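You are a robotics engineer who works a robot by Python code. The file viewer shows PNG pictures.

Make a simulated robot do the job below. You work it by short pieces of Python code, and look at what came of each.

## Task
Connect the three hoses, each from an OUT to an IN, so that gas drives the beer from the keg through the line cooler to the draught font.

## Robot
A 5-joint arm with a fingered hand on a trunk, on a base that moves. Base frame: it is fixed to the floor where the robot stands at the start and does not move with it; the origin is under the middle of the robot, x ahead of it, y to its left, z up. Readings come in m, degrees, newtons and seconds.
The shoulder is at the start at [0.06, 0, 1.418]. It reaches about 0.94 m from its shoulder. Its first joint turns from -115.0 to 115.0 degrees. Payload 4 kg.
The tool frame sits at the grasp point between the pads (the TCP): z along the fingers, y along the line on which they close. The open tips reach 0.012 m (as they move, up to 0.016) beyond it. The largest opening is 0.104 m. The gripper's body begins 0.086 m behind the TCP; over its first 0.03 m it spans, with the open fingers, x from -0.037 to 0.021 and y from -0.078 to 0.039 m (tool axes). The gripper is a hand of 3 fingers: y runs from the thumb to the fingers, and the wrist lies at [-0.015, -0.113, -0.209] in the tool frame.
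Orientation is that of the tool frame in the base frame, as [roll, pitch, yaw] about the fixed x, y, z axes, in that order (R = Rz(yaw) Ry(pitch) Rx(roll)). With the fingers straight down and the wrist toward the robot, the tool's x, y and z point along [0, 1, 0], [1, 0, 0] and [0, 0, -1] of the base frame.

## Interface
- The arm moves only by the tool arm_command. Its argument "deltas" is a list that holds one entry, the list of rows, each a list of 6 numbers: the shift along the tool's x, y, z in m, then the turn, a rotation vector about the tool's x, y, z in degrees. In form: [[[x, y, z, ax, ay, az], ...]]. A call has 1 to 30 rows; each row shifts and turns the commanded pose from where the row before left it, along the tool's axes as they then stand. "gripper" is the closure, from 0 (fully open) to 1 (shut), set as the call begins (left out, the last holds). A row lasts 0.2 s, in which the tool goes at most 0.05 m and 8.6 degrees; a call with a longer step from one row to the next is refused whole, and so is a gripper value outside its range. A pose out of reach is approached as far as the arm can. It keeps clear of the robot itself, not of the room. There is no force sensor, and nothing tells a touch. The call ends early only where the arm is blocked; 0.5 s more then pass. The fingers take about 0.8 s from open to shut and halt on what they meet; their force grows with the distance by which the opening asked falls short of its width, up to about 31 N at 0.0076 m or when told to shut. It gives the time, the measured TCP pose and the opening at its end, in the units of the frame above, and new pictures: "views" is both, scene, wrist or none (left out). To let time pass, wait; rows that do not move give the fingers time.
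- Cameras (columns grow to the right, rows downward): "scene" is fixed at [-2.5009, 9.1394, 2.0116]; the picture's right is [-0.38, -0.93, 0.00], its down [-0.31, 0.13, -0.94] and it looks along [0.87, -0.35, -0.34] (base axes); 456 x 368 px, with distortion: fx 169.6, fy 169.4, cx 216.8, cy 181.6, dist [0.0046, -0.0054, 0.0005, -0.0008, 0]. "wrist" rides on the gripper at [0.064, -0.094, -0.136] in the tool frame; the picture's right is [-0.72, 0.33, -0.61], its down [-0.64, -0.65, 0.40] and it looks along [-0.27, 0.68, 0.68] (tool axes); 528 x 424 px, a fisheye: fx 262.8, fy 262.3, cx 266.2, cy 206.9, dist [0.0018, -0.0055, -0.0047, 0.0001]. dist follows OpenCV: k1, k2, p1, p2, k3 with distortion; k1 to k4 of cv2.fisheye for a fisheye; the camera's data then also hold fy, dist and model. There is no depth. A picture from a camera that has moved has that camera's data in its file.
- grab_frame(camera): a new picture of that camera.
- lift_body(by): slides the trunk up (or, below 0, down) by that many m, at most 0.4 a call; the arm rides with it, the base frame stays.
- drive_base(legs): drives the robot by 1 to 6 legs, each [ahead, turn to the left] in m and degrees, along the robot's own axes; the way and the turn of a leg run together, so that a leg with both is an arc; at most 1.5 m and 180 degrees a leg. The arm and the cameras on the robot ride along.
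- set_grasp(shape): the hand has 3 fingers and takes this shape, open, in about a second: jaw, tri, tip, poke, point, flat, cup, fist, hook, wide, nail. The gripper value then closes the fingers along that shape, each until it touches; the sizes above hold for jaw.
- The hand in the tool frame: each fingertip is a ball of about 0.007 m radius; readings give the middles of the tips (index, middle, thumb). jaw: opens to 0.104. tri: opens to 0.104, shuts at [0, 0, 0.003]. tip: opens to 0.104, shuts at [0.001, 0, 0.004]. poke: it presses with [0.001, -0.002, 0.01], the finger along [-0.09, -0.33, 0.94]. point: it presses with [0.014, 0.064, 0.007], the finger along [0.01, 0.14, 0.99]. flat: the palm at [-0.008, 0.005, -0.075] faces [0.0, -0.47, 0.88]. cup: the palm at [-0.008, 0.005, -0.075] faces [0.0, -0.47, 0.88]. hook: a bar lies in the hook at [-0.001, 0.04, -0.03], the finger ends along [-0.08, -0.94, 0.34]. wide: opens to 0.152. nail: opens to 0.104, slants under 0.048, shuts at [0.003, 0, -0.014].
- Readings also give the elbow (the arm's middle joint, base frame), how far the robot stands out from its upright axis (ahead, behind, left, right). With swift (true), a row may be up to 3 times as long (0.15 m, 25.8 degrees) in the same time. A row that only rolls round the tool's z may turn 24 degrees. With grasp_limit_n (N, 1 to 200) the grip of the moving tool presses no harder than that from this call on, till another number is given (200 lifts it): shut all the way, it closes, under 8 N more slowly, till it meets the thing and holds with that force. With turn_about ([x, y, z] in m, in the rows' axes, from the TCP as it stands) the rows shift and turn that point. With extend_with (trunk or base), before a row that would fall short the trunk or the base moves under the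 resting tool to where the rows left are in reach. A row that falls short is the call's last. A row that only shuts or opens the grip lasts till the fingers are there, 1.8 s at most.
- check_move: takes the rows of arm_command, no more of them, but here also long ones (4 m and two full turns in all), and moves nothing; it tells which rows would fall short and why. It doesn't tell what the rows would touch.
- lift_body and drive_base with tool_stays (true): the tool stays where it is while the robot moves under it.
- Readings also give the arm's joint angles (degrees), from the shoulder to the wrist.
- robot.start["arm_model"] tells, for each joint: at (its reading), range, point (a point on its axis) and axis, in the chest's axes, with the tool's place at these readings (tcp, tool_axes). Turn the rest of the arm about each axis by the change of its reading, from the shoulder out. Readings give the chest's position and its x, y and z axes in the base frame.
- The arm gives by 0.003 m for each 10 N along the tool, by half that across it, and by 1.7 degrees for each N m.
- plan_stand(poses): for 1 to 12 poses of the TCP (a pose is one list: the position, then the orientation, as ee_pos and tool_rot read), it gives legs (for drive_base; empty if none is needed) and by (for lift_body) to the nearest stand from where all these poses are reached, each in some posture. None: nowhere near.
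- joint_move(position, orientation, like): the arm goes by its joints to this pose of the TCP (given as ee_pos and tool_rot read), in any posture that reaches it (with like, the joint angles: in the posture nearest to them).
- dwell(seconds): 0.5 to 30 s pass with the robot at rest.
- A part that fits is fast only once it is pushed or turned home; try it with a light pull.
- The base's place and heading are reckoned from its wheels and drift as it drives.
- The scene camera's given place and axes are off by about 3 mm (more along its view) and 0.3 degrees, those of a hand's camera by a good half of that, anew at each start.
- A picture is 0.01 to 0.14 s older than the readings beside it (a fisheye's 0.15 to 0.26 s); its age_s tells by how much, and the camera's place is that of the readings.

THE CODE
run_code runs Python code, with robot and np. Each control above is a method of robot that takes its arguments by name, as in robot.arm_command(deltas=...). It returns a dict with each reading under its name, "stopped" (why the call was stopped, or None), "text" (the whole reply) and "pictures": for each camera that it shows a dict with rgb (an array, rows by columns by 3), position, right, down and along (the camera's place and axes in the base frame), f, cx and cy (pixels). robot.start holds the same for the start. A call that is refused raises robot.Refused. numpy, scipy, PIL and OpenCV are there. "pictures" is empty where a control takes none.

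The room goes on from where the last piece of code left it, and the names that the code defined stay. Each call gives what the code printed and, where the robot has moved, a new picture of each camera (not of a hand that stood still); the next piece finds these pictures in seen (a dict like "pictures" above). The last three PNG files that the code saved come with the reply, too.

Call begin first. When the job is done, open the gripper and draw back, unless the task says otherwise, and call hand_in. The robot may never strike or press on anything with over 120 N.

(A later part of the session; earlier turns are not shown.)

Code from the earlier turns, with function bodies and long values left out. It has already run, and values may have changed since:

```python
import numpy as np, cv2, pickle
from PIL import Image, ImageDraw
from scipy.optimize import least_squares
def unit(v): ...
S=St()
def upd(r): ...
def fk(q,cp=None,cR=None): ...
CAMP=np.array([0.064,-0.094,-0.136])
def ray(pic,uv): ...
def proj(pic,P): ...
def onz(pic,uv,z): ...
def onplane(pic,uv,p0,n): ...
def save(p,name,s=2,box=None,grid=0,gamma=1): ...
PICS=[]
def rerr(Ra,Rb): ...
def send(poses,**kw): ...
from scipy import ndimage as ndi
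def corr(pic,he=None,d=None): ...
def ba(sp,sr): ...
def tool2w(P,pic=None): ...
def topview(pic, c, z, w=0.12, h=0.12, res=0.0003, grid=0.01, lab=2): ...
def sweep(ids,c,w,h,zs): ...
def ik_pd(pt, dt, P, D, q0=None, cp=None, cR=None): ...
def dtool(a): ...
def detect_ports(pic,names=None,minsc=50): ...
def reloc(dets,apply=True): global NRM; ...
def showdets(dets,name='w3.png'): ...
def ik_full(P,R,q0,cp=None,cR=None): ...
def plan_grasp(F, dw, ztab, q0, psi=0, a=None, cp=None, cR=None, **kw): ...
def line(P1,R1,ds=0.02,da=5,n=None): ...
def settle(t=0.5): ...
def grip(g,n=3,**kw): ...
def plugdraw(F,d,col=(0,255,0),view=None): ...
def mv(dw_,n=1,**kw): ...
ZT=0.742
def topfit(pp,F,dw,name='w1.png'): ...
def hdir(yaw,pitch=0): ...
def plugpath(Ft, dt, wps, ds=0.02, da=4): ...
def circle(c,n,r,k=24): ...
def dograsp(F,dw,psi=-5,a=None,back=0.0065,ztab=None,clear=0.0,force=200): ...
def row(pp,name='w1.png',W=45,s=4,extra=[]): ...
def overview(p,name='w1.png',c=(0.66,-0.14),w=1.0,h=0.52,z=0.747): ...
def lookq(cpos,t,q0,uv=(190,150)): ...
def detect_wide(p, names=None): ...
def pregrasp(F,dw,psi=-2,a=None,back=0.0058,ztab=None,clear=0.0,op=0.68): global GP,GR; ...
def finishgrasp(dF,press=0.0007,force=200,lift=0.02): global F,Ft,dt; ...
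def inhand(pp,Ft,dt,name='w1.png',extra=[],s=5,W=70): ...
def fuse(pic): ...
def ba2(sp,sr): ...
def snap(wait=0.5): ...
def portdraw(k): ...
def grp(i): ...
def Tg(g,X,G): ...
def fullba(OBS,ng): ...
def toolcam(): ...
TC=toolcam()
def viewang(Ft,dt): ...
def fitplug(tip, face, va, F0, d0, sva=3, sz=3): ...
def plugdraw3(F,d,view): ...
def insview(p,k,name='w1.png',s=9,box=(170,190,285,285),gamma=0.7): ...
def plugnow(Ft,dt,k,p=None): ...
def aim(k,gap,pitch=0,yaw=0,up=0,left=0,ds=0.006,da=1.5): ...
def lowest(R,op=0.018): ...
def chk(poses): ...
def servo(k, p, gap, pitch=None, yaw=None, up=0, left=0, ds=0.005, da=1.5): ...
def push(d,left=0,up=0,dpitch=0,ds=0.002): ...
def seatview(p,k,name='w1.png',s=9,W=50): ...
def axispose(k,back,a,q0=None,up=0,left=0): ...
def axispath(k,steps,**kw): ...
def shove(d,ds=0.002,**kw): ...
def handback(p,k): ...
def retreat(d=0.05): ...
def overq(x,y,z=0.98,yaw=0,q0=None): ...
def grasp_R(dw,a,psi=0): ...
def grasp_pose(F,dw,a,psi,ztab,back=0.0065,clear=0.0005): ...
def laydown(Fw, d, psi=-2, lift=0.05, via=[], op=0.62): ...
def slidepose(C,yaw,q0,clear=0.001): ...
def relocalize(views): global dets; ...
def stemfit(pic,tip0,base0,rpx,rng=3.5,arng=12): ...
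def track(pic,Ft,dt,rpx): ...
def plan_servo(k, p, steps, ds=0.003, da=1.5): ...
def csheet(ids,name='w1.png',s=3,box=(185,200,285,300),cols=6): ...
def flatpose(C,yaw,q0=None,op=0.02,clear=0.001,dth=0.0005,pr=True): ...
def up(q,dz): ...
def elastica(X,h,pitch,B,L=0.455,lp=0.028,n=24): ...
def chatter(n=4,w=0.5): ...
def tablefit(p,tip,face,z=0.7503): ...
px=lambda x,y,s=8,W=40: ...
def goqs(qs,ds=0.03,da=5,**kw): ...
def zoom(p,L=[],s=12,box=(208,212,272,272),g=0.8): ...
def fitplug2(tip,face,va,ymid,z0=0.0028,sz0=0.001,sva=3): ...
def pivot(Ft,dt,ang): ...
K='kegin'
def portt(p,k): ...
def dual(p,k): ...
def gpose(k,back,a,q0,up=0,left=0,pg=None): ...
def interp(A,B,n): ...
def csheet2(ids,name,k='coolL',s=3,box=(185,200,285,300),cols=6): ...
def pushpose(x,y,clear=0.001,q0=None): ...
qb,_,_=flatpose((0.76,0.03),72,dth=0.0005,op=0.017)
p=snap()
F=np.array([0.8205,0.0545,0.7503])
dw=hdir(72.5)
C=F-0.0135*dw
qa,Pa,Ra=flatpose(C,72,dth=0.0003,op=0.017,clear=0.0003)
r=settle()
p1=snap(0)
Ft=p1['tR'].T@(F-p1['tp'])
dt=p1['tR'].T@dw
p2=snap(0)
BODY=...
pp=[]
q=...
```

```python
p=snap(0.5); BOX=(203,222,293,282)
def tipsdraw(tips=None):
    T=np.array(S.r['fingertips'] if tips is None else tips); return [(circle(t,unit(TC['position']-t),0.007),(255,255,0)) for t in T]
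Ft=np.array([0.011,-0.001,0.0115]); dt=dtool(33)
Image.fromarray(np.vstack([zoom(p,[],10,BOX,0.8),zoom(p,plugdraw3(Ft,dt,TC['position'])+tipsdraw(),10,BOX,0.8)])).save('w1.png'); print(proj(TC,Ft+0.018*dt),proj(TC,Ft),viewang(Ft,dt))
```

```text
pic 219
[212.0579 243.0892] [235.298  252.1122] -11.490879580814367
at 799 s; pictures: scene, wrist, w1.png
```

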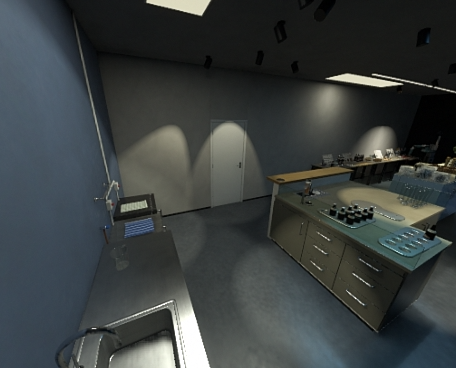

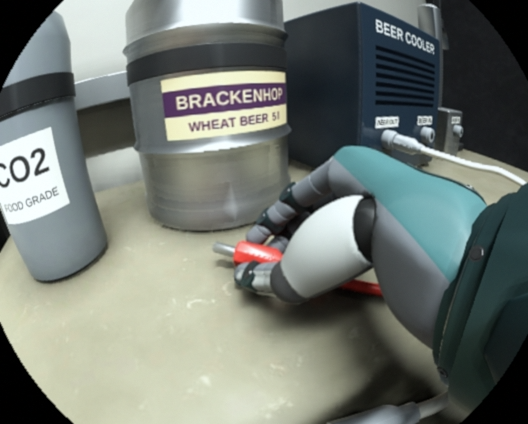

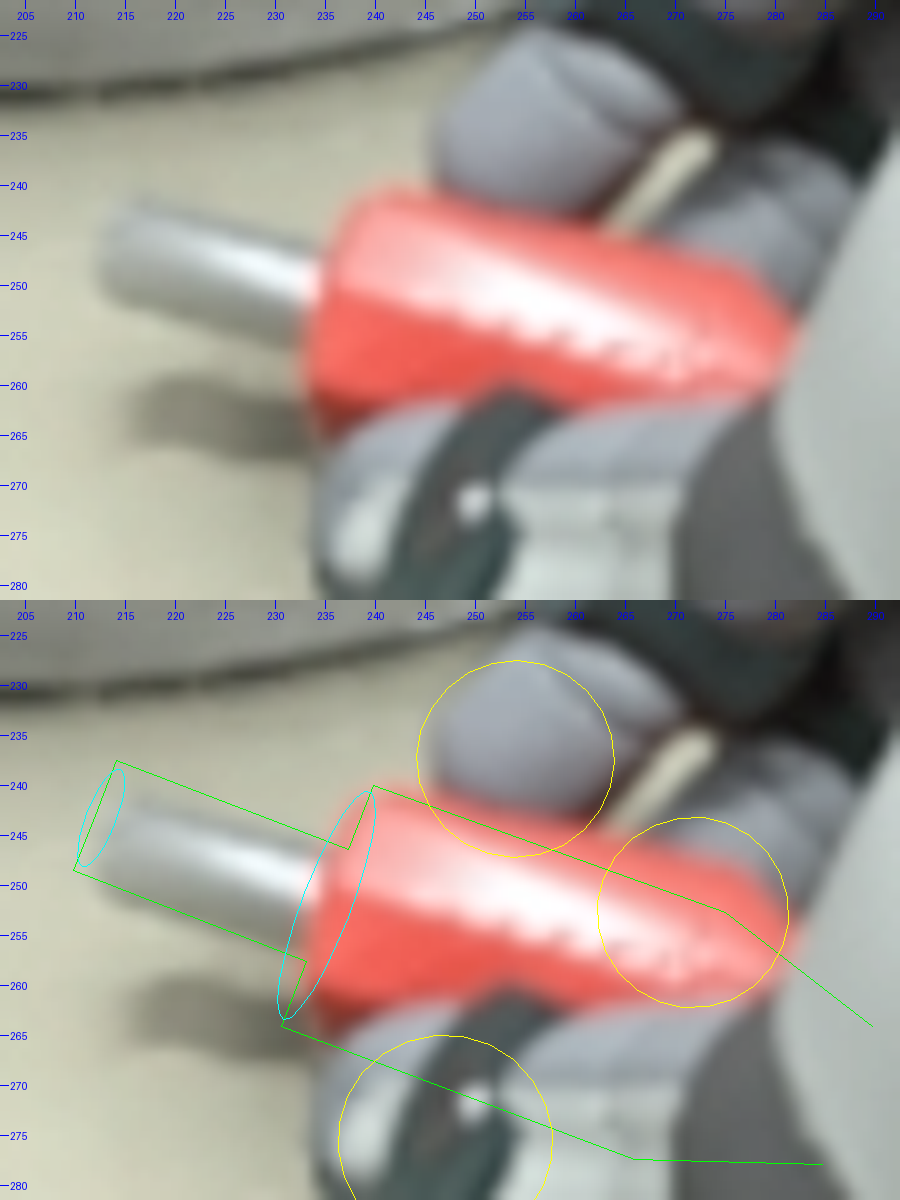

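```python
def fitpen(tip,face,tips,rho=0.0143,a0=40,va=None,pr=True):
    T=np.array(tips).reshape(3,3)
    def un(x):
        d=dtool(x[3]); return x[:3],unit(d+np.array([0,np.tan(np.radians(x[4])),0]))
    def dist(F,d): return np.linalg.norm(np.cross(T-F,d),axis=1)
    def res(x):
        F,d=un(x); D=dist(F,d)-rho
        return np.r_[(proj(TC,F+0.018*d)-tip)/0.4,(proj(TC,F)-face)/0.5,D[0]/0.0012,D[1]/0.0009,D[2]/0.0007,x[4]/4,0 if va is None else (viewang(F,d)-va)/4]
    s=least_squares(res,np.r_[0.016*dtool(a0)+[-0.002,-0.001,0.003],a0,0],x_scale=[1e-3]*3+[1,1]); F,d=un(s.x)
    n=np.array([-d[2],0,d[0]])
    if pr: print('F',(F*1000).round(1),'a,yaw',s.x[3:].round(1),'view',round(viewang(F,d),1),'res',s.fun.round(1),'\n  balls: behind F',((F-T)@d*1000).round(1),'n',((T-F)@n*1000).round(1),'dist',(dist(F,d)*1000).round(1))
    return F,d
TA=[[0.0062,0.014,0.0044],[-0.011,0.0133,0.0042],[0.0003,-0.0148,0.0031]]
Ft,dt=fitpen(np.array([213.8,246.3]),np.array([236.5,252.5]),TA)
print('world',tool2w(Ft,p),p['tR']@dt)
grip(1,4,grasp_limit_n=8); pa=snap(0); grip(1,4,grasp_limit_n=14); pb=snap(0.5)
L=plugdraw3(Ft,dt,TC['position'])
Image.fromarray(np.hstack([zoom(x,L,6,BOX,0.8) for x in (p,pa,pb)])).save('w1.png')
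```

```text
F [ 9.6 -0.  12.7] a,yaw [41.6 -0.7] view -18.1 res [-0.1 -0.2  0.1  0.4  0.1  0.8  1.  -0.2  0. ] 
  balls: behind F [ 8.2 21.1 13.1] n [-3.9  7.3 -1. ] dist [14.5 15.  15. ]
world [0.8271 0.0605 0.7545] [0.7328 0.6709 0.1138]
opening 0.0119 [ 0.0062  0.0134  0.004  -0.0116  0.012   0.0039 -0.0001 -0.0141  0.0032]
pic 220
opening 0.0123 [ 0.0069  0.0131  0.004  -0.0097  0.0119  0.0049  0.0001 -0.0127  0.004 ]
pic 221
at 801 s; pictures: scene, wrist, w1.png
```

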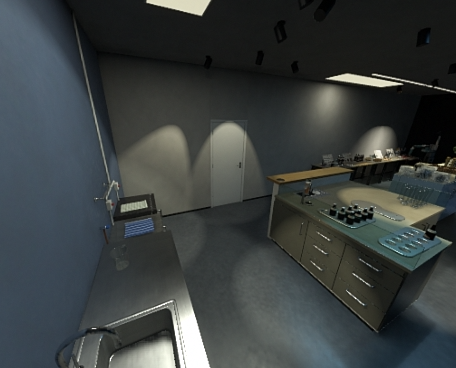

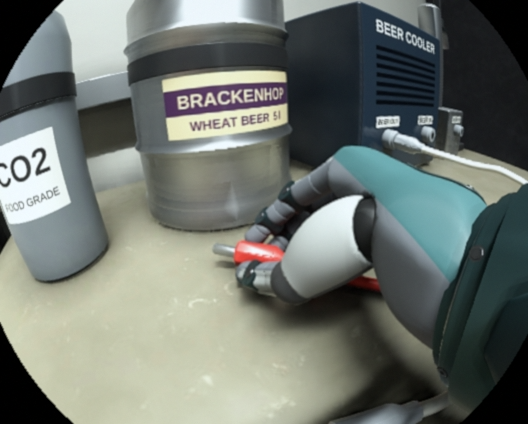

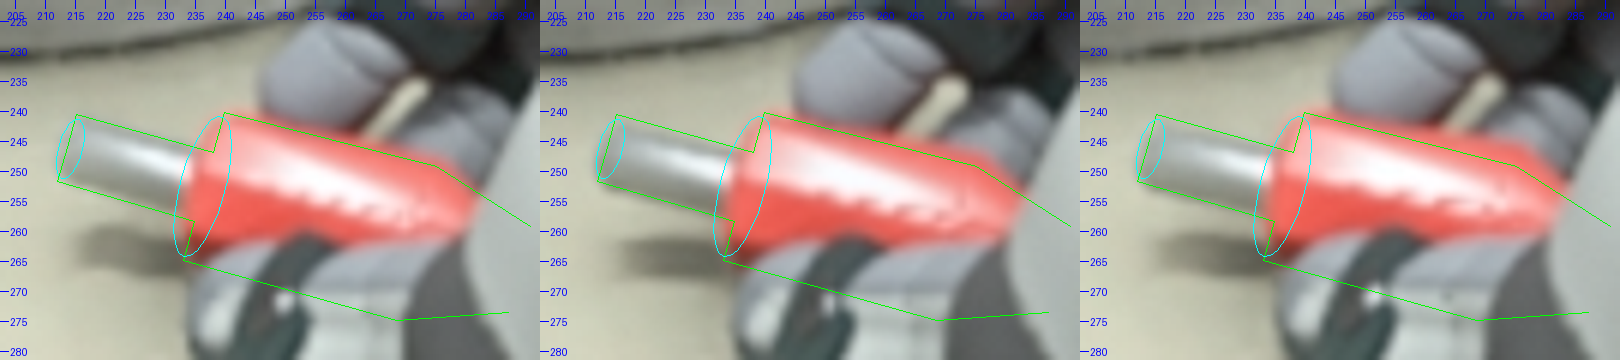

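```python
Ft,dt=fitpen(np.array([214.0,247.0]),np.array([236.8,252.3]),[[0.0066,0.0131,0.004],[-0.0105,0.012,0.0044],[0.0001,-0.0132,0.0036]],rho=0.0135)
L=plugdraw3(Ft,dt,TC['position'])
def wq(W,q=None):
    q=S.q if q is None else q; QS=[q]
    for Fw,y,pt in W:
        q,c=ik_pd(Ft,dt,np.array(Fw,float),hdir(y,pt),q); QS.append(q); assert c<0.05,(Fw,q,c)
    return QS
QS=wq([((0.827,0.06,0.785),35,5),((0.825,0.06,0.81),15,-5),((0.82,0.06,0.81),0,-25)]); print(np.round(QS,1))
for q in QS[1:]:
    P_,R_=fk(q); print('cam',(P_+R_@CAMP).round(3),'body z',((P_+BODY@R_.T)[:,2]-ZT).round(3))
pp=[]
upd(robot.arm_command(deltas=[[[0]*6]*2],gripper=1,grasp_limit_n=20))
for q in QS[1:]:
    goqs([S.q,q],ds=0.01,da=4); pp.append(snap(0)); print(S.op,np.array(S.r['fingertips']).ravel())
pp.append(snap(3)); pp.append(snap(3)); print(S.op,np.array(S.r['fingertips']).ravel())
Image.fromarray(np.vstack([np.hstack([zoom(x,L,6,BOX,0.8) for x in r_]) for r_ in ([pb]+pp[:2],pp[2:])])).save('w1.png')
```

```text
F [ 9.5  0.2 12.6] a,yaw [44.1 -1.5] view -19.7 res [ 0.  -0.1 -0.1  0.3 -0.2  0.3  0.4 -0.4  0. ] 
  balls: behind F [ 8.4 20.4 12.7] n [-4.2  8.   0.1] dist [13.3 13.8 13.8]
[[ 55.5  91.3  83.6 -64.9  50.4]
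 [ 55.7  80.3  91.7 -49.1  63.9]
 [ 55.1  68.9  91.3 -11.1  91.6]
 [ 54.1  69.7  76.8  25.8 111.9]]
cam [0.714 0.092 0.926] body z [0.084 0.061 0.075 0.064 0.173]
cam [0.779 0.052 0.988] body z [0.146 0.077 0.152 0.127 0.265]
cam [0.836 0.024 0.99 ] body z [0.175 0.093 0.187 0.15  0.306]
  err mm [-1.6  0.3 -1.8] deg [ 0.37  0.22 -0.16]
pic 222
0.0103 [ 0.0052  0.0128  0.0038 -0.0113  0.0099  0.0039  0.0001 -0.0127  0.004 ]
  err mm [ 2.3 -0.5 -1.2] deg [-0.18 -0.18  0.39]
pic 223
0.0103 [ 0.0043  0.0121  0.0035 -0.0113  0.0099  0.0039  0.0002 -0.0139  0.0025]
  err mm [-0.9  1.6  0.3] deg [ 0.24  0.37 -0.23]
pic 224
0.0102 [ 0.0043  0.0121  0.0035 -0.0113  0.0099  0.0039 -0.0012 -0.0129  0.0022]
pic 225
pic 226
0.007 [ 0.0163  0.0118  0.0033 -0.0109  0.0069  0.0028  0.0023 -0.0107  0.0019]
at 815 s; pictures: scene, wrist, w1.png
```

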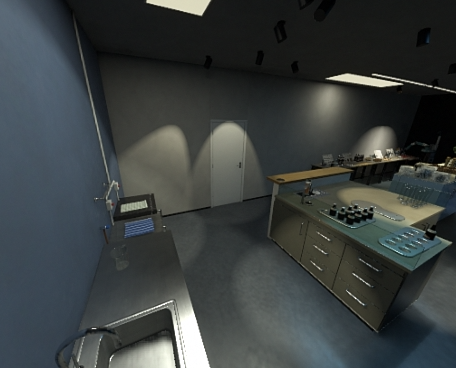

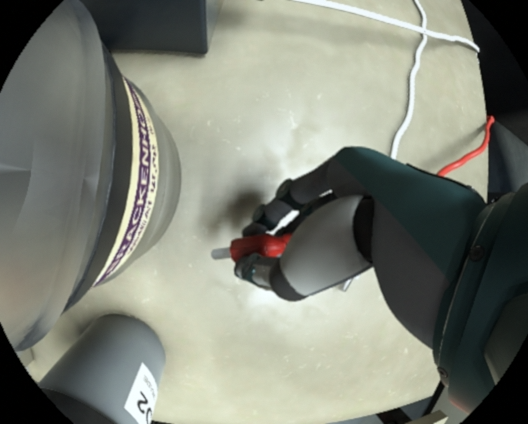

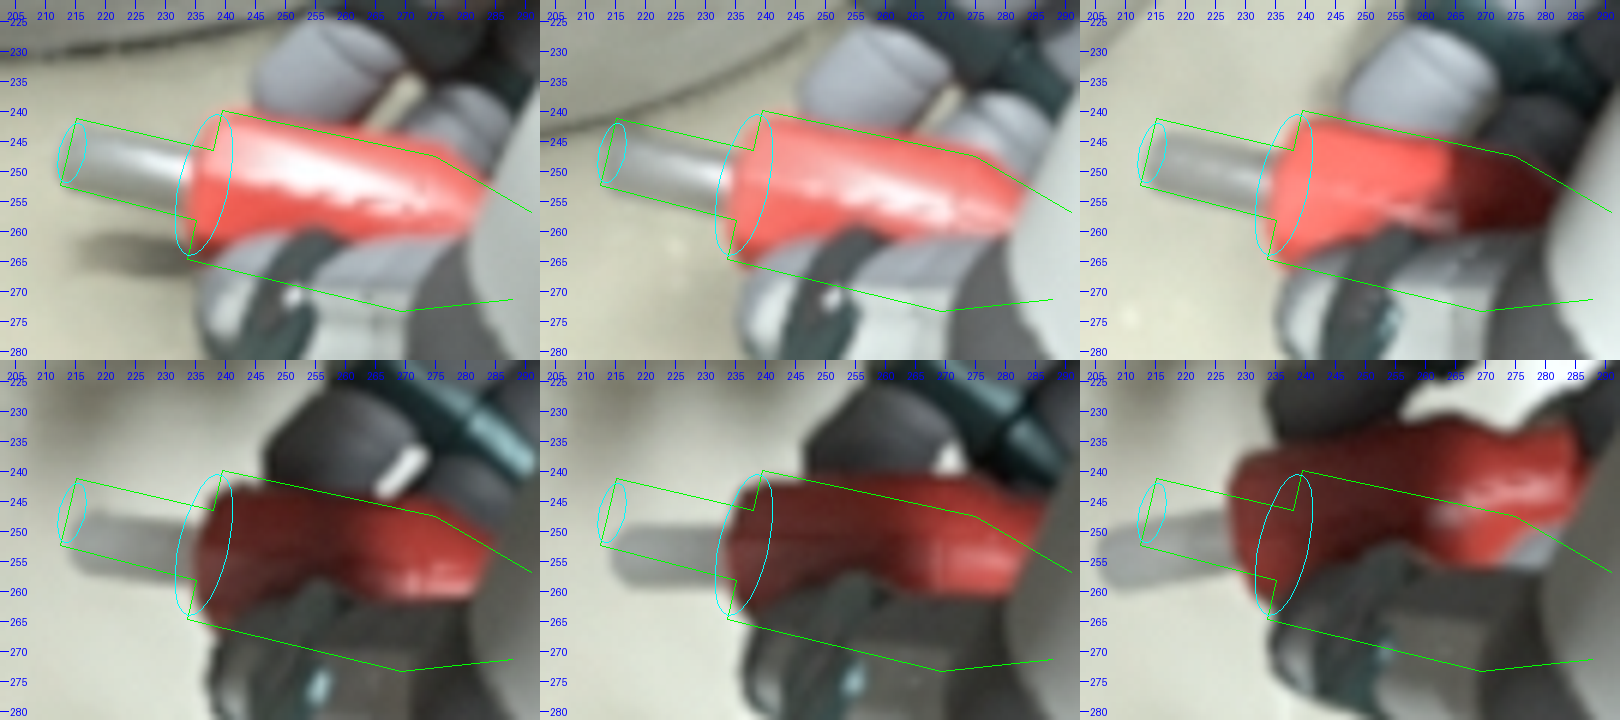

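```python
p0=snap(0); print(S.op,np.array(S.r['fingertips']).ravel())
goqs([S.q,QS[2],QS[1]],ds=0.012,da=5); p1=snap(0); print(S.op,np.array(S.r['fingertips']).ravel())
p2=snap(2); print(S.op,np.array(S.r['fingertips']).ravel())
B2=(195,205,305,295)
Image.fromarray(np.hstack([zoom(x,[],5,B2,0.7) for x in (p0,p1,p2)])).save('w1.png')
```

```text
pic 227
0.007 [ 0.0163  0.0118  0.0033 -0.0109  0.0069  0.0028  0.0023 -0.0107  0.0019]
  err mm [ 1.6 -0.8 -0.4] deg [-0.41 -0.29 -0.02]
pic 228
0.0061 [ 0.0071  0.0161  0.0042 -0.0105  0.0042  0.0018  0.     -0.0103  0.0025]
pic 229
0.0053 [ 0.0069  0.0148  0.0049 -0.0124  0.0043  0.0014  0.0003 -0.0104  0.0013]
at 825 s; pictures: scene, wrist, w1.png
```

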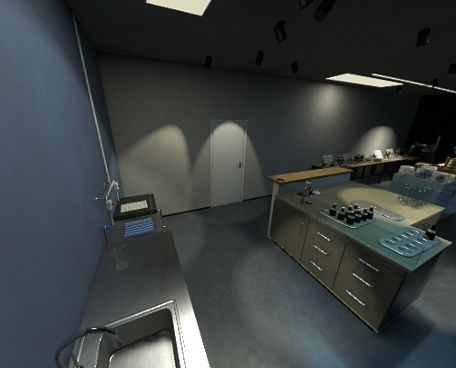

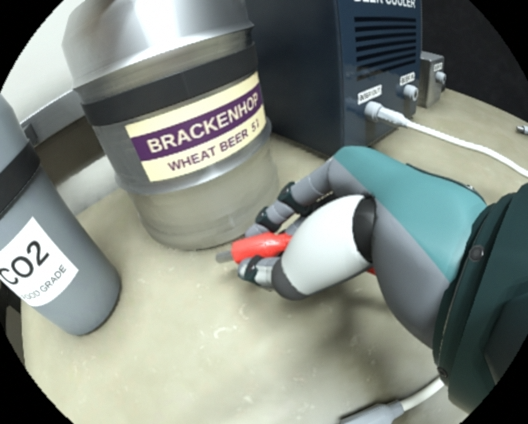

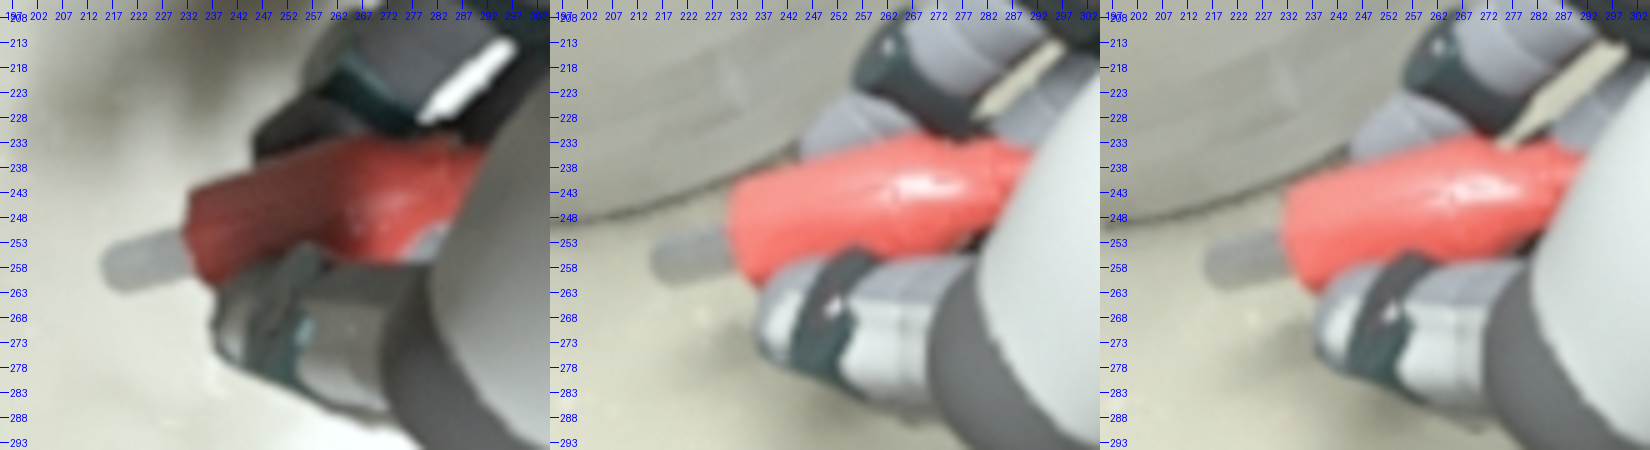

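```python
p3=snap(5); print(S.op,np.array(S.r['fingertips']).ravel())
p4=snap(5); print(S.op,np.array(S.r['fingertips']).ravel())
B2=(205,215,305,285)
Image.fromarray(np.hstack([zoom(x,[],6,B2,0.7) for x in (p2,p3,p4)])).save('w1.png')
save(p4,'w2.png',4,(200,150,460,350),gamma=0.6)
```

```text
pic 230
0.0053 [ 0.0069  0.0148  0.0049 -0.0095  0.0051  0.0025 -0.0004 -0.0097  0.003 ]
pic 231
0.0056 [ 0.0079  0.0163  0.0044 -0.011   0.0039  0.0018  0.0009 -0.0096  0.0023]
at 835 s; pictures: scene, wrist, w1.png, w2.png
```

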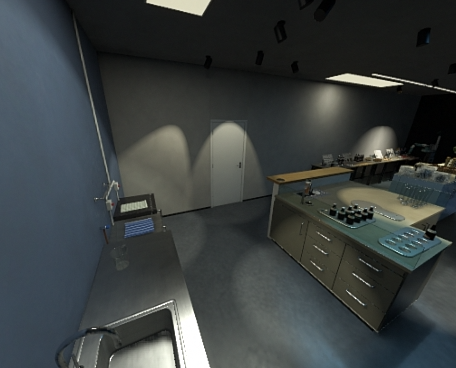

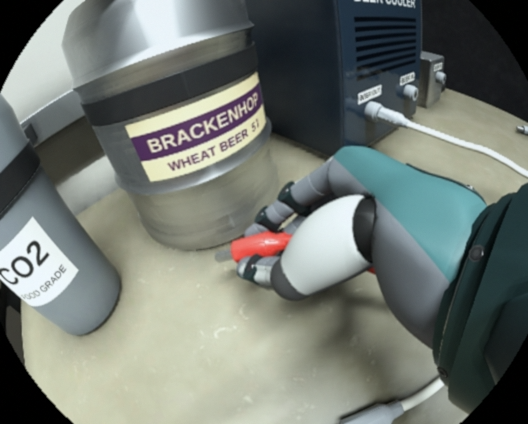

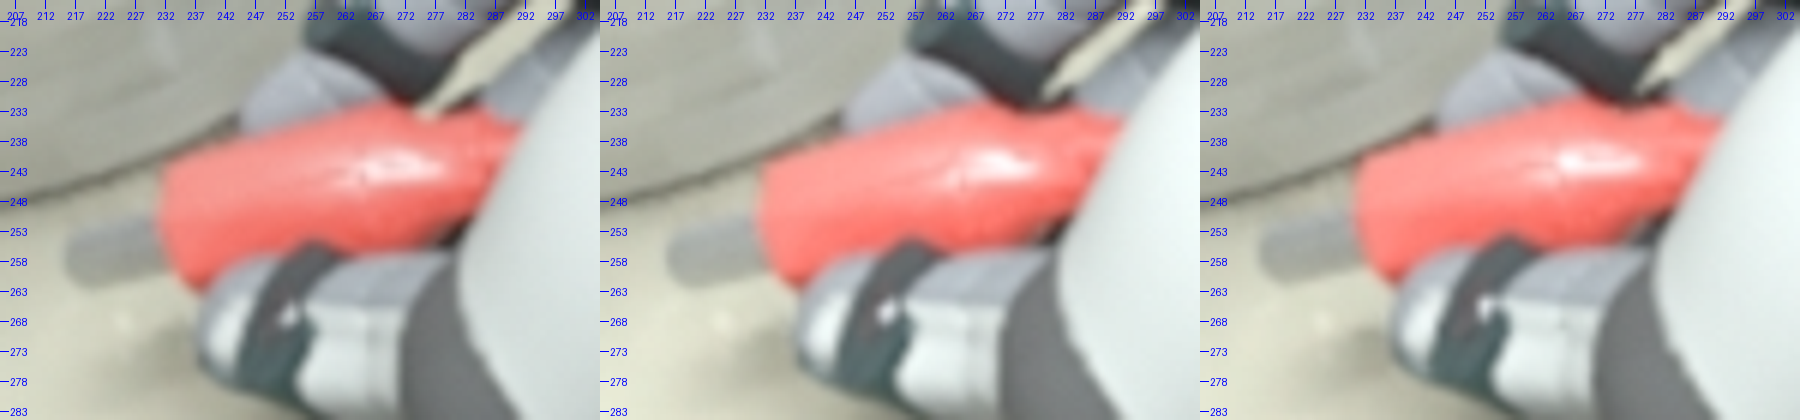

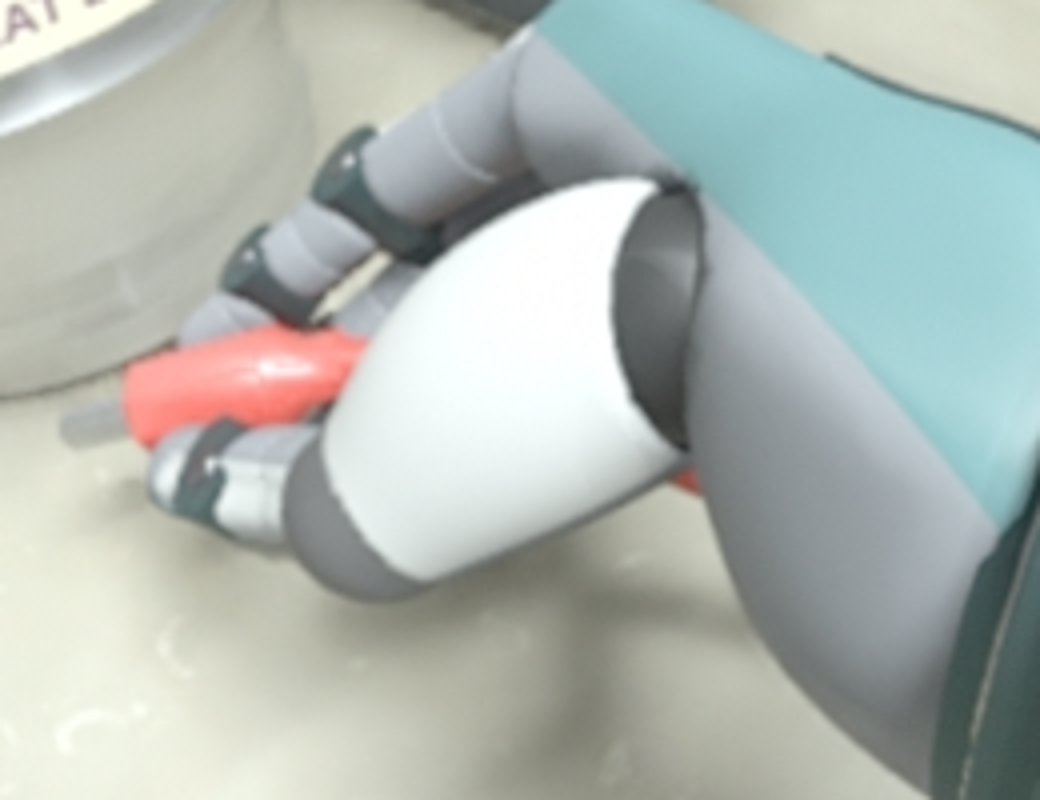

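```python
import cv2
print(ray(TC,np.array([240.,250.])))
def rays(pic,uv):
    o=[ray(pic,np.array(u,float)) for u in uv]; return np.array([x if np.ndim(x)==1 else x[-1] for x in o])
def redcontour(p,box,seed,step=2.0):
    a=np.array(p['rgb']).astype(np.float32)[box[1]:box[3],box[0]:box[2]]; r=a[...,0]-(a[...,1]+a[...,2])/2
    s=6; r=cv2.resize(r,None,fx=s,fy=s,interpolation=cv2.INTER_CUBIC); loc=ndi.maximum_filter(r,4*s)
    m=(r>0.5*loc)&(r>18); lab,n=ndi.label(m); m=ndi.binary_fill_holes(lab==lab[int((seed[1]-box[1])*s),int((seed[0]-box[0])*s)])
    c=max(cv2.findContours(m.astype(np.uint8),cv2.RETR_EXTERNAL,cv2.CHAIN_APPROX_NONE)[0],key=len)[:,0].astype(float)
    c=(c+.5)/s-.5+box[:2]; return c[::int(step*s)]
PROF=dict(rs=0.00325,R=0.0083,L1=0.0265,L2=0.0325,rb=0.0047,L3=0.039)
def sdf(X,F,d,pr):
    s=(F-X)@d; r=np.linalg.norm(X-F+s[...,None]*d,axis=-1)
    rr=np.interp(s,[pr['L1'],pr['L2']],[pr['R'],pr['rb']]); k=np.where((s>pr['L1'])&(s<pr['L2']),np.cos(np.arctan2(pr['R']-pr['rb'],pr['L2']-pr['L1'])),1)
    body=np.maximum(np.maximum((r-rr)*k,-s),s-pr['L3']); stem=np.maximum(np.maximum(r-pr['rs'],-0.018-s),s)
    return body,stem
def silres(o,D,F,d,pr,which=0):
    t0=np.linalg.norm(F-o); t=t0+np.arange(-0.045,0.045,0.0003); X=o+D[:,None,:]*t[None,:,None]
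    return sdf(X,F,d,pr)[which].min(1)
ims=[]
for i,box,seed in ((152,(185,205,275,285),(225,243)),(132,(180,190,275,285),(215,235)),(159,(205,205,295,295),(248,258)),(168,(190,230,260,310),(227,268))):
    try:
        c=redcontour(PICS[i],box,seed); ims.append(zoom(PICS[i],[(onplane(TC,u,np.zeros(3),np.array([0,0,1.])),(0,0,255)) for u in c],6,(box[0],box[1],box[0]+80,box[1]+80)))
    except Exception as e: print(i,e)
Image.fromarray(np.hstack(ims)).save('w1.png')
```

```text
[-0.2956  0.5281  0.7961]
at 835 s; pictures: w1.png
```

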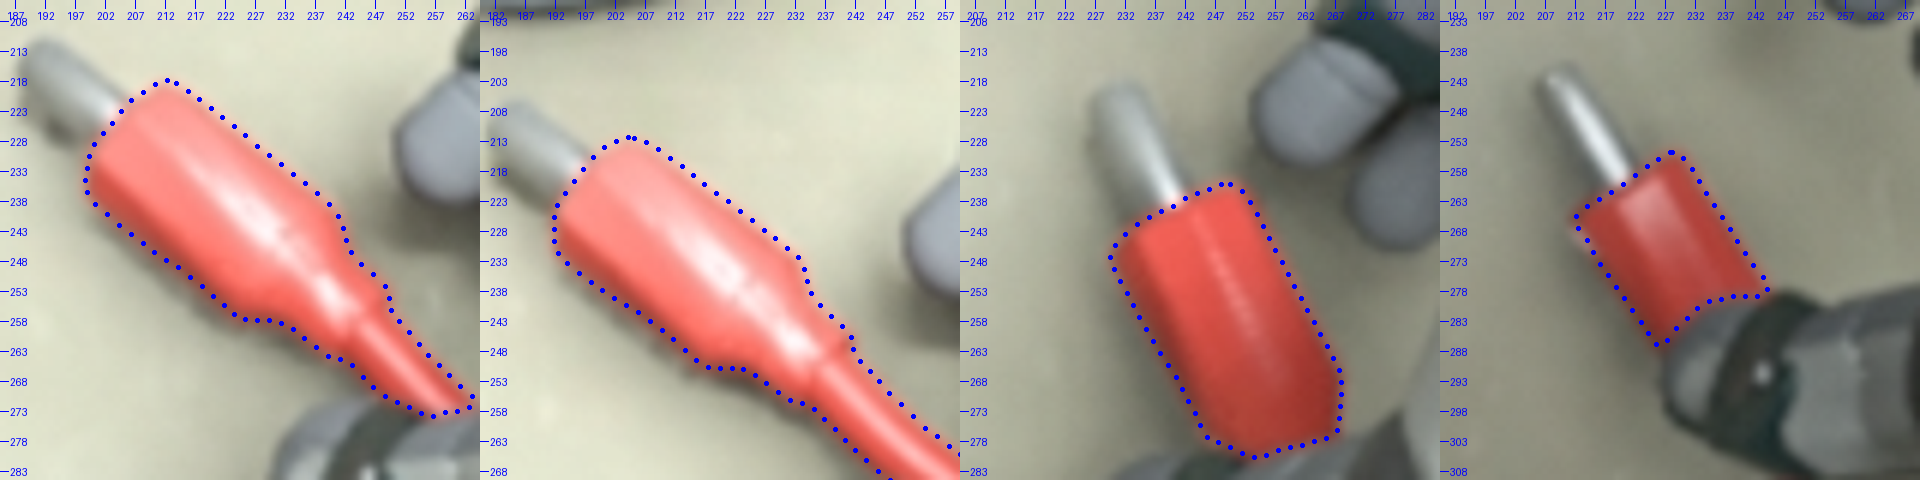

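```python
data=[]
for i,box,seed,cut,F_,y_ in ((152,(185,205,275,285),(225,243),lambda c:(c[:,0]-244)*0.78+(c[:,1]-256)*0.62<0.5,(0.835,0.152),43),(132,(180,190,275,285),(215,235),lambda c:(c[:,0]-236)*0.78+(c[:,1]-248.5)*0.62<0.5,(0.83,0.18),43)):
    p=corr(fuse(PICS[i])); c=redcontour(p,box,seed); c=c[cut(c)]; F_=onz(p,np.array([205,225.] if i==152 else [198,219.]),0.7503)
    data.append((np.array(p['position']),rays(p,c),F_,y_))
keys=['R','L1','L2','rb','L3']
def res(x):
    pr=dict(PROF); pr.update(dict(zip(keys,x[:5]*1e-3))); o=[]
    for j,(o_,D,F_,y_) in enumerate(data):
        o.append(silres(o_,D,F_+[x[5+3*j]*1e-3,x[6+3*j]*1e-3,0],hdir(y_+x[7+3*j]),pr)*1000)
    return np.concatenate(o)
s=least_squares(res,np.r_[[PROF[k]*1000 for k in keys],np.zeros(6)],diff_step=None,loss='soft_l1',f_scale=0.3); print(s.x.round(2),np.std(s.fun))
PROF.update(dict(zip(keys,s.x[:5]*1e-3)))
p=snap(0); print(S.op,np.array(S.r['fingertips']).ravel())
c=redcontour(p,(215,215,305,280),(255,247))
Image.fromarray(zoom(p,[(onplane(TC,u,np.zeros(3),np.array([0,0,1.])),(0,0,255)) for u in c],14,(208,222,298,272),1.2)).save('w1.png')
```

```text
[ 8.97 24.62 30.46  5.71 34.59 -2.53 -1.13  2.42 -3.02 -1.31  4.27] 0.20154101984466033
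pic 232
0.0056 [ 0.0079  0.0163  0.0044 -0.011   0.0039  0.0018  0.0009 -0.0096  0.0023]
at 835 s; pictures: w1.png
```

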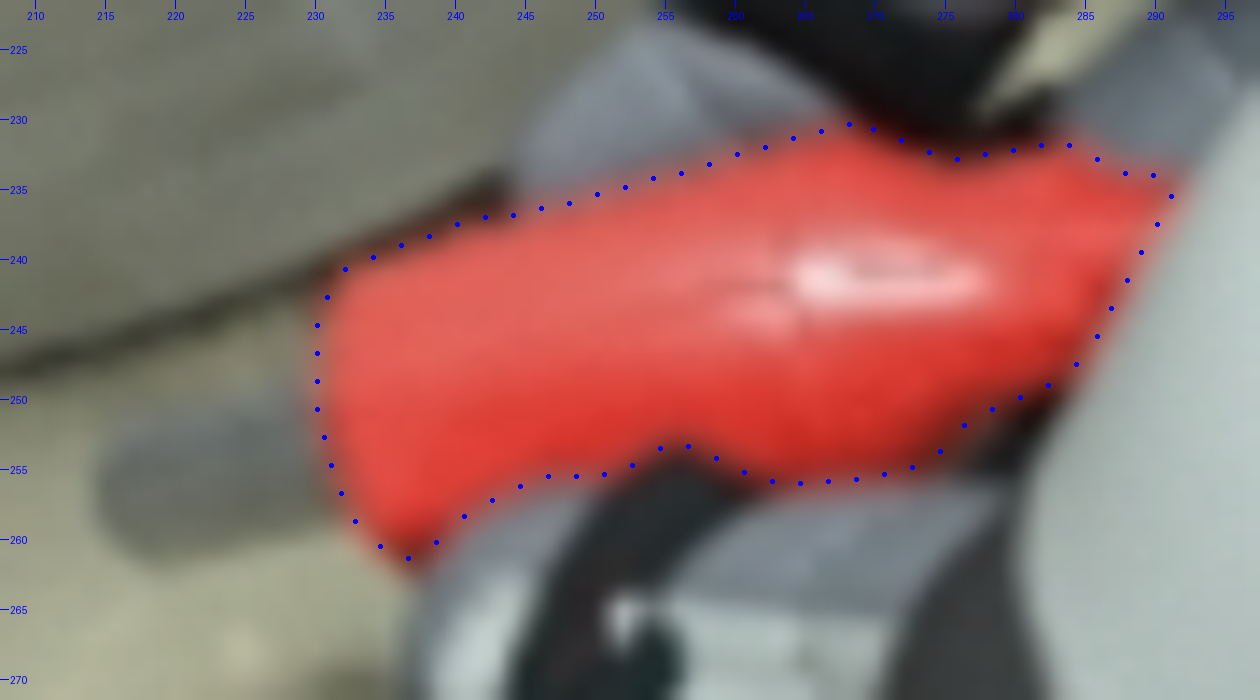

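```python
def sdf(X,F,d,pr):
    s=(F-X)@d; r=np.linalg.norm(X-F+s[...,None]*d,axis=-1)
    rr=np.interp(s,[pr['L1'],pr['L2']],[pr['R'],pr['rb']]); k=np.where((s>pr['L1'])&(s<pr['L2']),np.cos(np.arctan2(pr['R']-pr['rb'],pr['L2']-pr['L1'])),1)
    body=np.maximum(np.maximum((r-rr)*k,-s),s-pr['L3']); stem=np.maximum(np.maximum(np.maximum(r-pr['rs'],-pr.get('Ls',0.018)-s),s),(r-pr['rs']-pr.get('Ls',0.018)-s+0.0007)*0.707)
    return body,stem
PROF['rs']=0.0036
def fitsil(c,st,x0,tips=None,rho=0.0135,sLs=0.0007,pr_=True,tw=1):
    o=np.array(TC['position']); D=rays(TC,c); Ds=rays(TC,st) if len(st) else None; T=None if tips is None else np.array(tips).reshape(3,3)
    def un(x):
        d=unit(dtool(x[3])+np.array([0,np.tan(np.radians(x[4])),0])); return x[:3]*1e-3,d
    def res(x):
        F,d=un(x); pr=dict(PROF); pr['Ls']=x[5]*1e-3
        r=[silres(o,D,F,d,pr)/0.0004]
        if Ds is not None: r.append(silres(o,Ds,F,d,pr,1)/0.0003)
        r.append([(x[5]-18.6)*1e-3/sLs])
        if T is not None: r.append(tw*(np.linalg.norm(np.cross(T-F,d),axis=1)-rho)/0.001)
        return np.concatenate(r)
    s=least_squares(res,np.r_[x0,18.6],diff_step=None,loss='soft_l1'); F,d=un(s.x); cov=np.linalg.pinv(s.jac.T@s.jac)
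    if pr_:
        print('F',s.x[:3].round(1),'a,yaw',s.x[3:5].round(1),'Ls',s.x[5].round(1),'sd',np.sqrt(np.diag(cov)).round(1),'rms',np.std(s.fun).round(2),'view',round(viewang(F,d),1),'tip',((F+s.x[5]*1e-3*d)*1000).round(1))
        if T is not None: n=unit(np.cross(d,[0,1,0])); print('  balls: behind F',((F-T)@d*1000).round(1),'n',((T-F)@n*1000).round(1),'y',((T-F)@np.cross(n,d)*1000).round(1),'dist',(np.linalg.norm(np.cross(T-F,d),axis=1)*1000).round(1))
    return F+d*(s.x[5]*1e-3-0.018),d,s.x[:5]
keep=~(((c[:,0]>236.8)&(c[:,1]>252)&(c[:,0]<275))|(c[:,0]>283))
st=np.array([[220,251],[226,249.7],[220,262],[227,260.2],[214.1,256.5],[215.2,252.8],[216.2,260.5]])
TA=[[0.0074,0.0156,0.0046],[-0.011,0.0044,0.002],[0.0003,-0.0099,0.0022]]
for tw in (0.01,1):
    Ft,dt,X0=fitsil(c[keep],st,[6,0,12,70,-8],TA,tw=tw)
Image.fromarray(zoom(p,plugdraw3(Ft,dt,TC['position'])+tipsdraw(TA),12,(208,217,298,282),1.0)).save('w1.png')
```

```text
F [ 9.6  0.  11.2] a,yaw [ 68.8 -13.5] Ls 18.5 sd [0.5 0.9 1.2 1.  1.2 0.4] rms 0.65 view -30.2 tip [16.1 -4.3 27.9]
  balls: behind F [10.3 16.6  9.1] n [-0.3 15.9  5.4] y [ 13.5   0.5 -12.4] dist [13.5 15.9 13.5]
F [ 9.5  0.3 11.6] a,yaw [ 68.2 -14.2] Ls 18.3 sd [0.3 0.6 0.8 1.1 1.2 0.5] rms 0.7 view -29.4 tip [16.1 -4.2 28.1]
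  balls: behind F [10.9 17.1  9.3] n [-0.7 15.4  5. ] y [ 13.1  -0.  -12.8] dist [13.1 15.4 13.8]
at 835 s; pictures: w1.png
```

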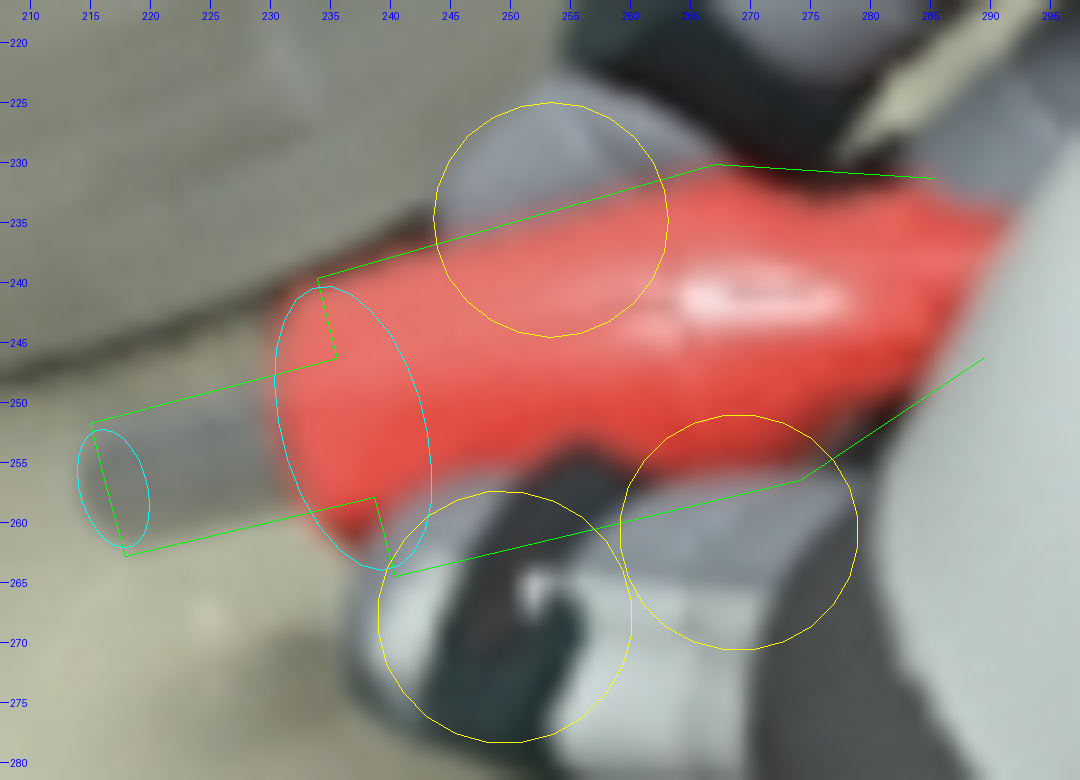

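```python
L=plugdraw3(Ft,dt,TC['position']); d_=S.R@dt; print('now',S.p+S.R@Ft,np.degrees(np.arctan2(d_[1],d_[0])),np.degrees(np.arcsin(d_[2])))
QS=wq([((0.82,0.07,0.81),35,0),((0.80,0.10,0.89),33,15),((0.765,0.19,1.02),40,32),((0.745,0.28,1.125),48,42),((0.775,0.16,1.10),22,38),((0.795,0.057,1.02),1,22)]); print(np.round(QS,1))
assert chk([fk(q) for q in QS[1:]])
pp=[]
for a,b in ((1,3),(3,5),(5,7)):
    goqs([S.q]+QS[a:b],ds=0.02,da=4); pp.append(snap(0)); print(S.op,np.array(S.r['fingertips']).ravel())
    if S.op<0.002: break
Image.fromarray(np.hstack([zoom(x,L,6,B2,0.8) for x in pp])).save('w1.png')
Image.fromarray(np.hstack([np.array(save(x,None,1)) for x in pp])).save('w2.png')
```

```text
now [0.8292 0.0584 0.7843] 49.09528958266846 -18.136008220107513
[[ 55.8  80.4  91.4 -49.2  63.7]
 [ 54.   76.2  97.4 -45.9  96.5]
 [ 50.9  70.7 109.5 -65.  106.6]
 [ 41.6  59.1 124.5 -82.9 116.1]
 [ 31.9  46.2 131.2 -84.1 123. ]
 [ 43.2  43.2 131.1 -70.4 134.8]
 [ 52.2  45.4 123.7 -46.4 144.9]]
every row is in reach
  err mm [-0.6  1.1  0. ] deg [-0.2   0.03  0.19]
pic 233
0.0053 [ 0.0062  0.0165  0.0057 -0.0113  0.0037  0.0008  0.0001 -0.0094  0.0021]
  err mm [ 0.2 -1.8 -0.6] deg [ 0.21 -0.34 -0.07]
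pic 234
0.0056 [ 0.0084  0.0148  0.0053 -0.0117  0.0039  0.002  -0.0015 -0.0088  0.0021]
  err mm [-0.6  2.3  1.6] deg [-0.01 -0.03 -0.02]
pic 235
0.0041 [ 0.0081  0.0153  0.0054 -0.0102  0.0017  0.0009 -0.0006 -0.0092  0.0024]
at 846 s; pictures: scene, wrist, w1.png, w2.png
```

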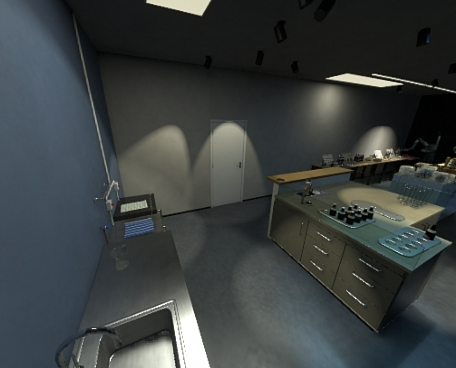

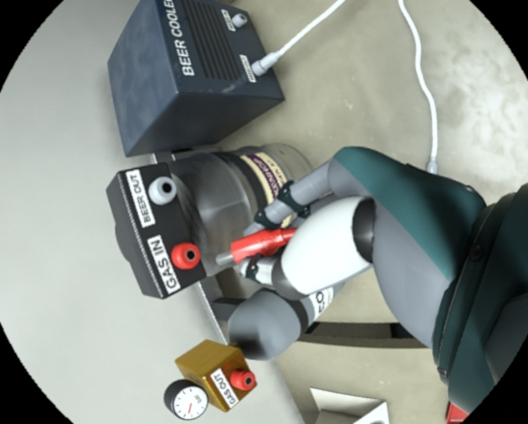

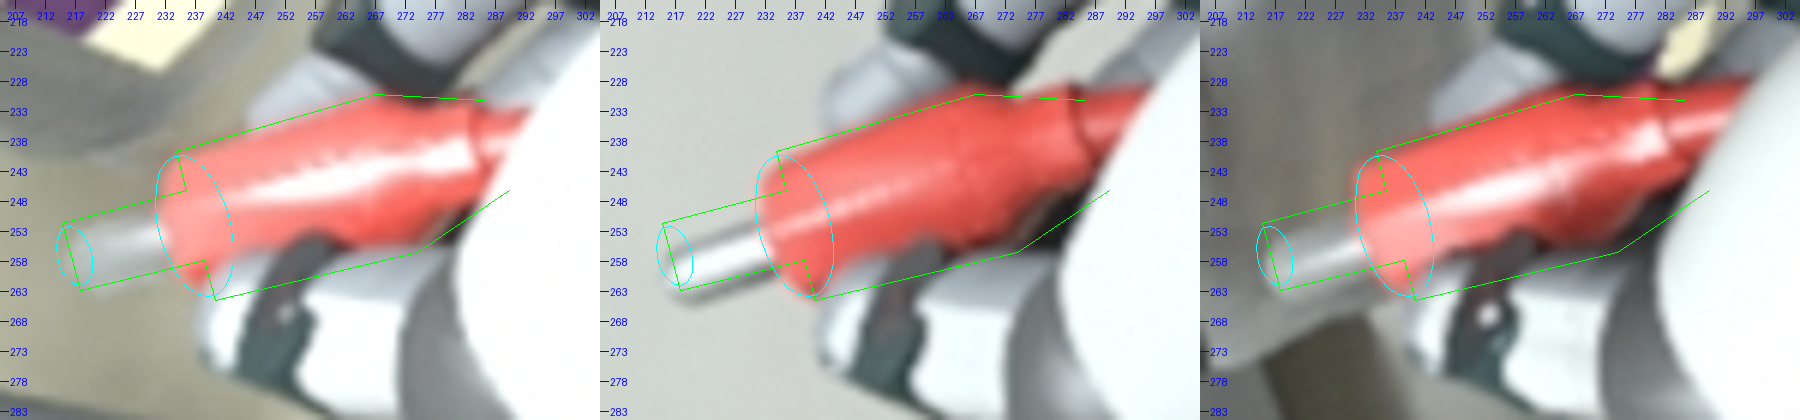

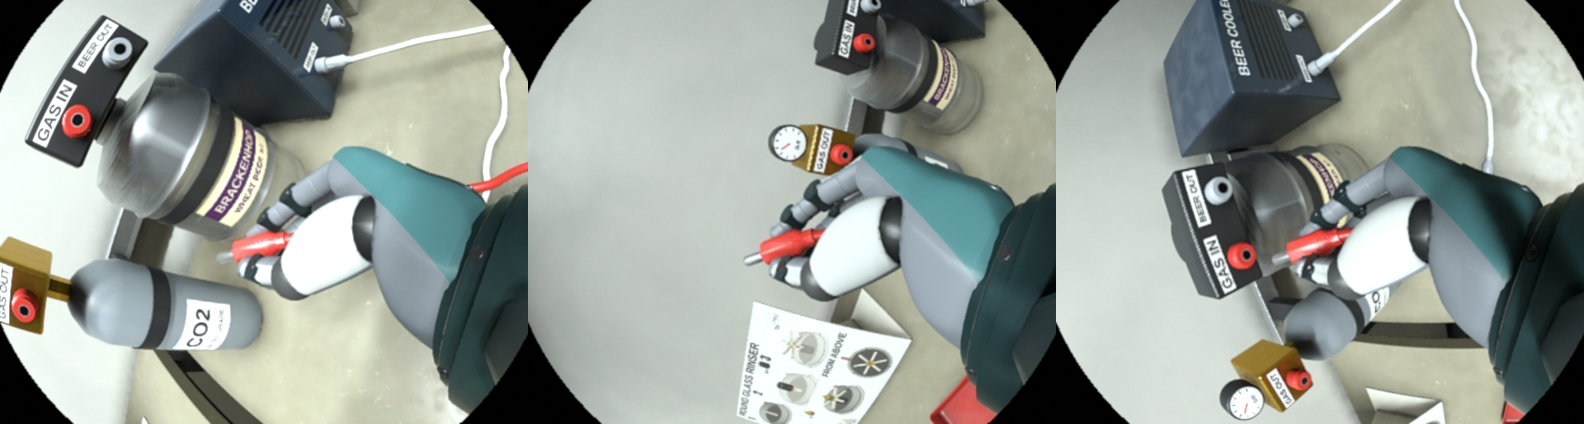

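```python
def autofit(p,x0,st=[],tips=None):
    c=redcontour(p,(222,212,305,280),(255,246)); keep=~(((c[:,0]>236.5)&(c[:,1]>250.5)&(c[:,0]<272))|(c[:,0]>282)|(c[:,0]<228))
    return fitsil(c[keep],np.array(st,float),x0,S.r['fingertips'] if tips is None else tips,tw=0.5)
Ft,dt,X0=autofit(pp[-1],X0,[[220,252.8],[226,251],[221,263.5],[227,261.7]])
poses=plan_servo(K,pp[-1],[(0.025,12,0),(0.008,3,0)],ds=0.01,da=3); print(len(poses)); send(poses)
p1=snap(0); print(S.op,np.array(S.r['fingertips']).ravel()); Ft,dt,X0=autofit(p1,X0); plugnow(Ft,dt,K,p1)
B3=(188,217,298,287)
def dual(p,k,B=None):
    B=B or B3; Image.fromarray(np.vstack([zoom(p,[],10,B,0.8),zoom(p,plugdraw3(Ft,dt,TC['position'])+portt(p,k),10,B,0.8)])).save('w1.png'); print(proj(TC,Ft+0.018*dt),proj(TC,Ft),viewang(Ft,dt))
dual(p1,K)
```

```text
F [ 38.3 -51.9 -69.7] a,yaw [104.3  25.5] Ls 18.6 sd [0.6 0.5 0.7 1.5 0.8 0.7] rms 2.56 view -81.9 tip [ 34.2 -43.9 -53.4]
  balls: behind F [-101.3  -95.6  -90.1] n [10.7 29.5 19.9] y [26.1 13.8  4.3] dist [28.2 32.6 20.3]
20
STOPPED: stopped in row 14: the arm was blocked; the commanded pose is now the measured one
  err mm [-71.3   5.7  -3.1] deg [13.85  4.16  2.97]
pic 236
0.0015 [ 0.0056  0.0042  0.0029 -0.0108  0.0046  0.0028  0.0013 -0.0079  0.0019]
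F [ 34.  -46.2 -72.2] a,yaw [112.8  35.5] Ls 18.6 sd [0.7 0.8 1.2 2.7 2.  0.7] rms 3.44 view -88.3 tip [ 28.1 -35.4 -58.3]
  balls: behind F [-94.6 -99.9 -88.2] n [-3.  12.1  1.3] y [ -5.6  -8.9 -15.9] dist [ 6.4 15.1 16. ]
tip rel port mm: along -77.1 left -8.1 up -3.9  yaw -7.0 pitch -8.4
[260.1846 244.2671] [261.0744 245.2935] -88.280625030346
at 850 s; pictures: scene, wrist, w1.png
```

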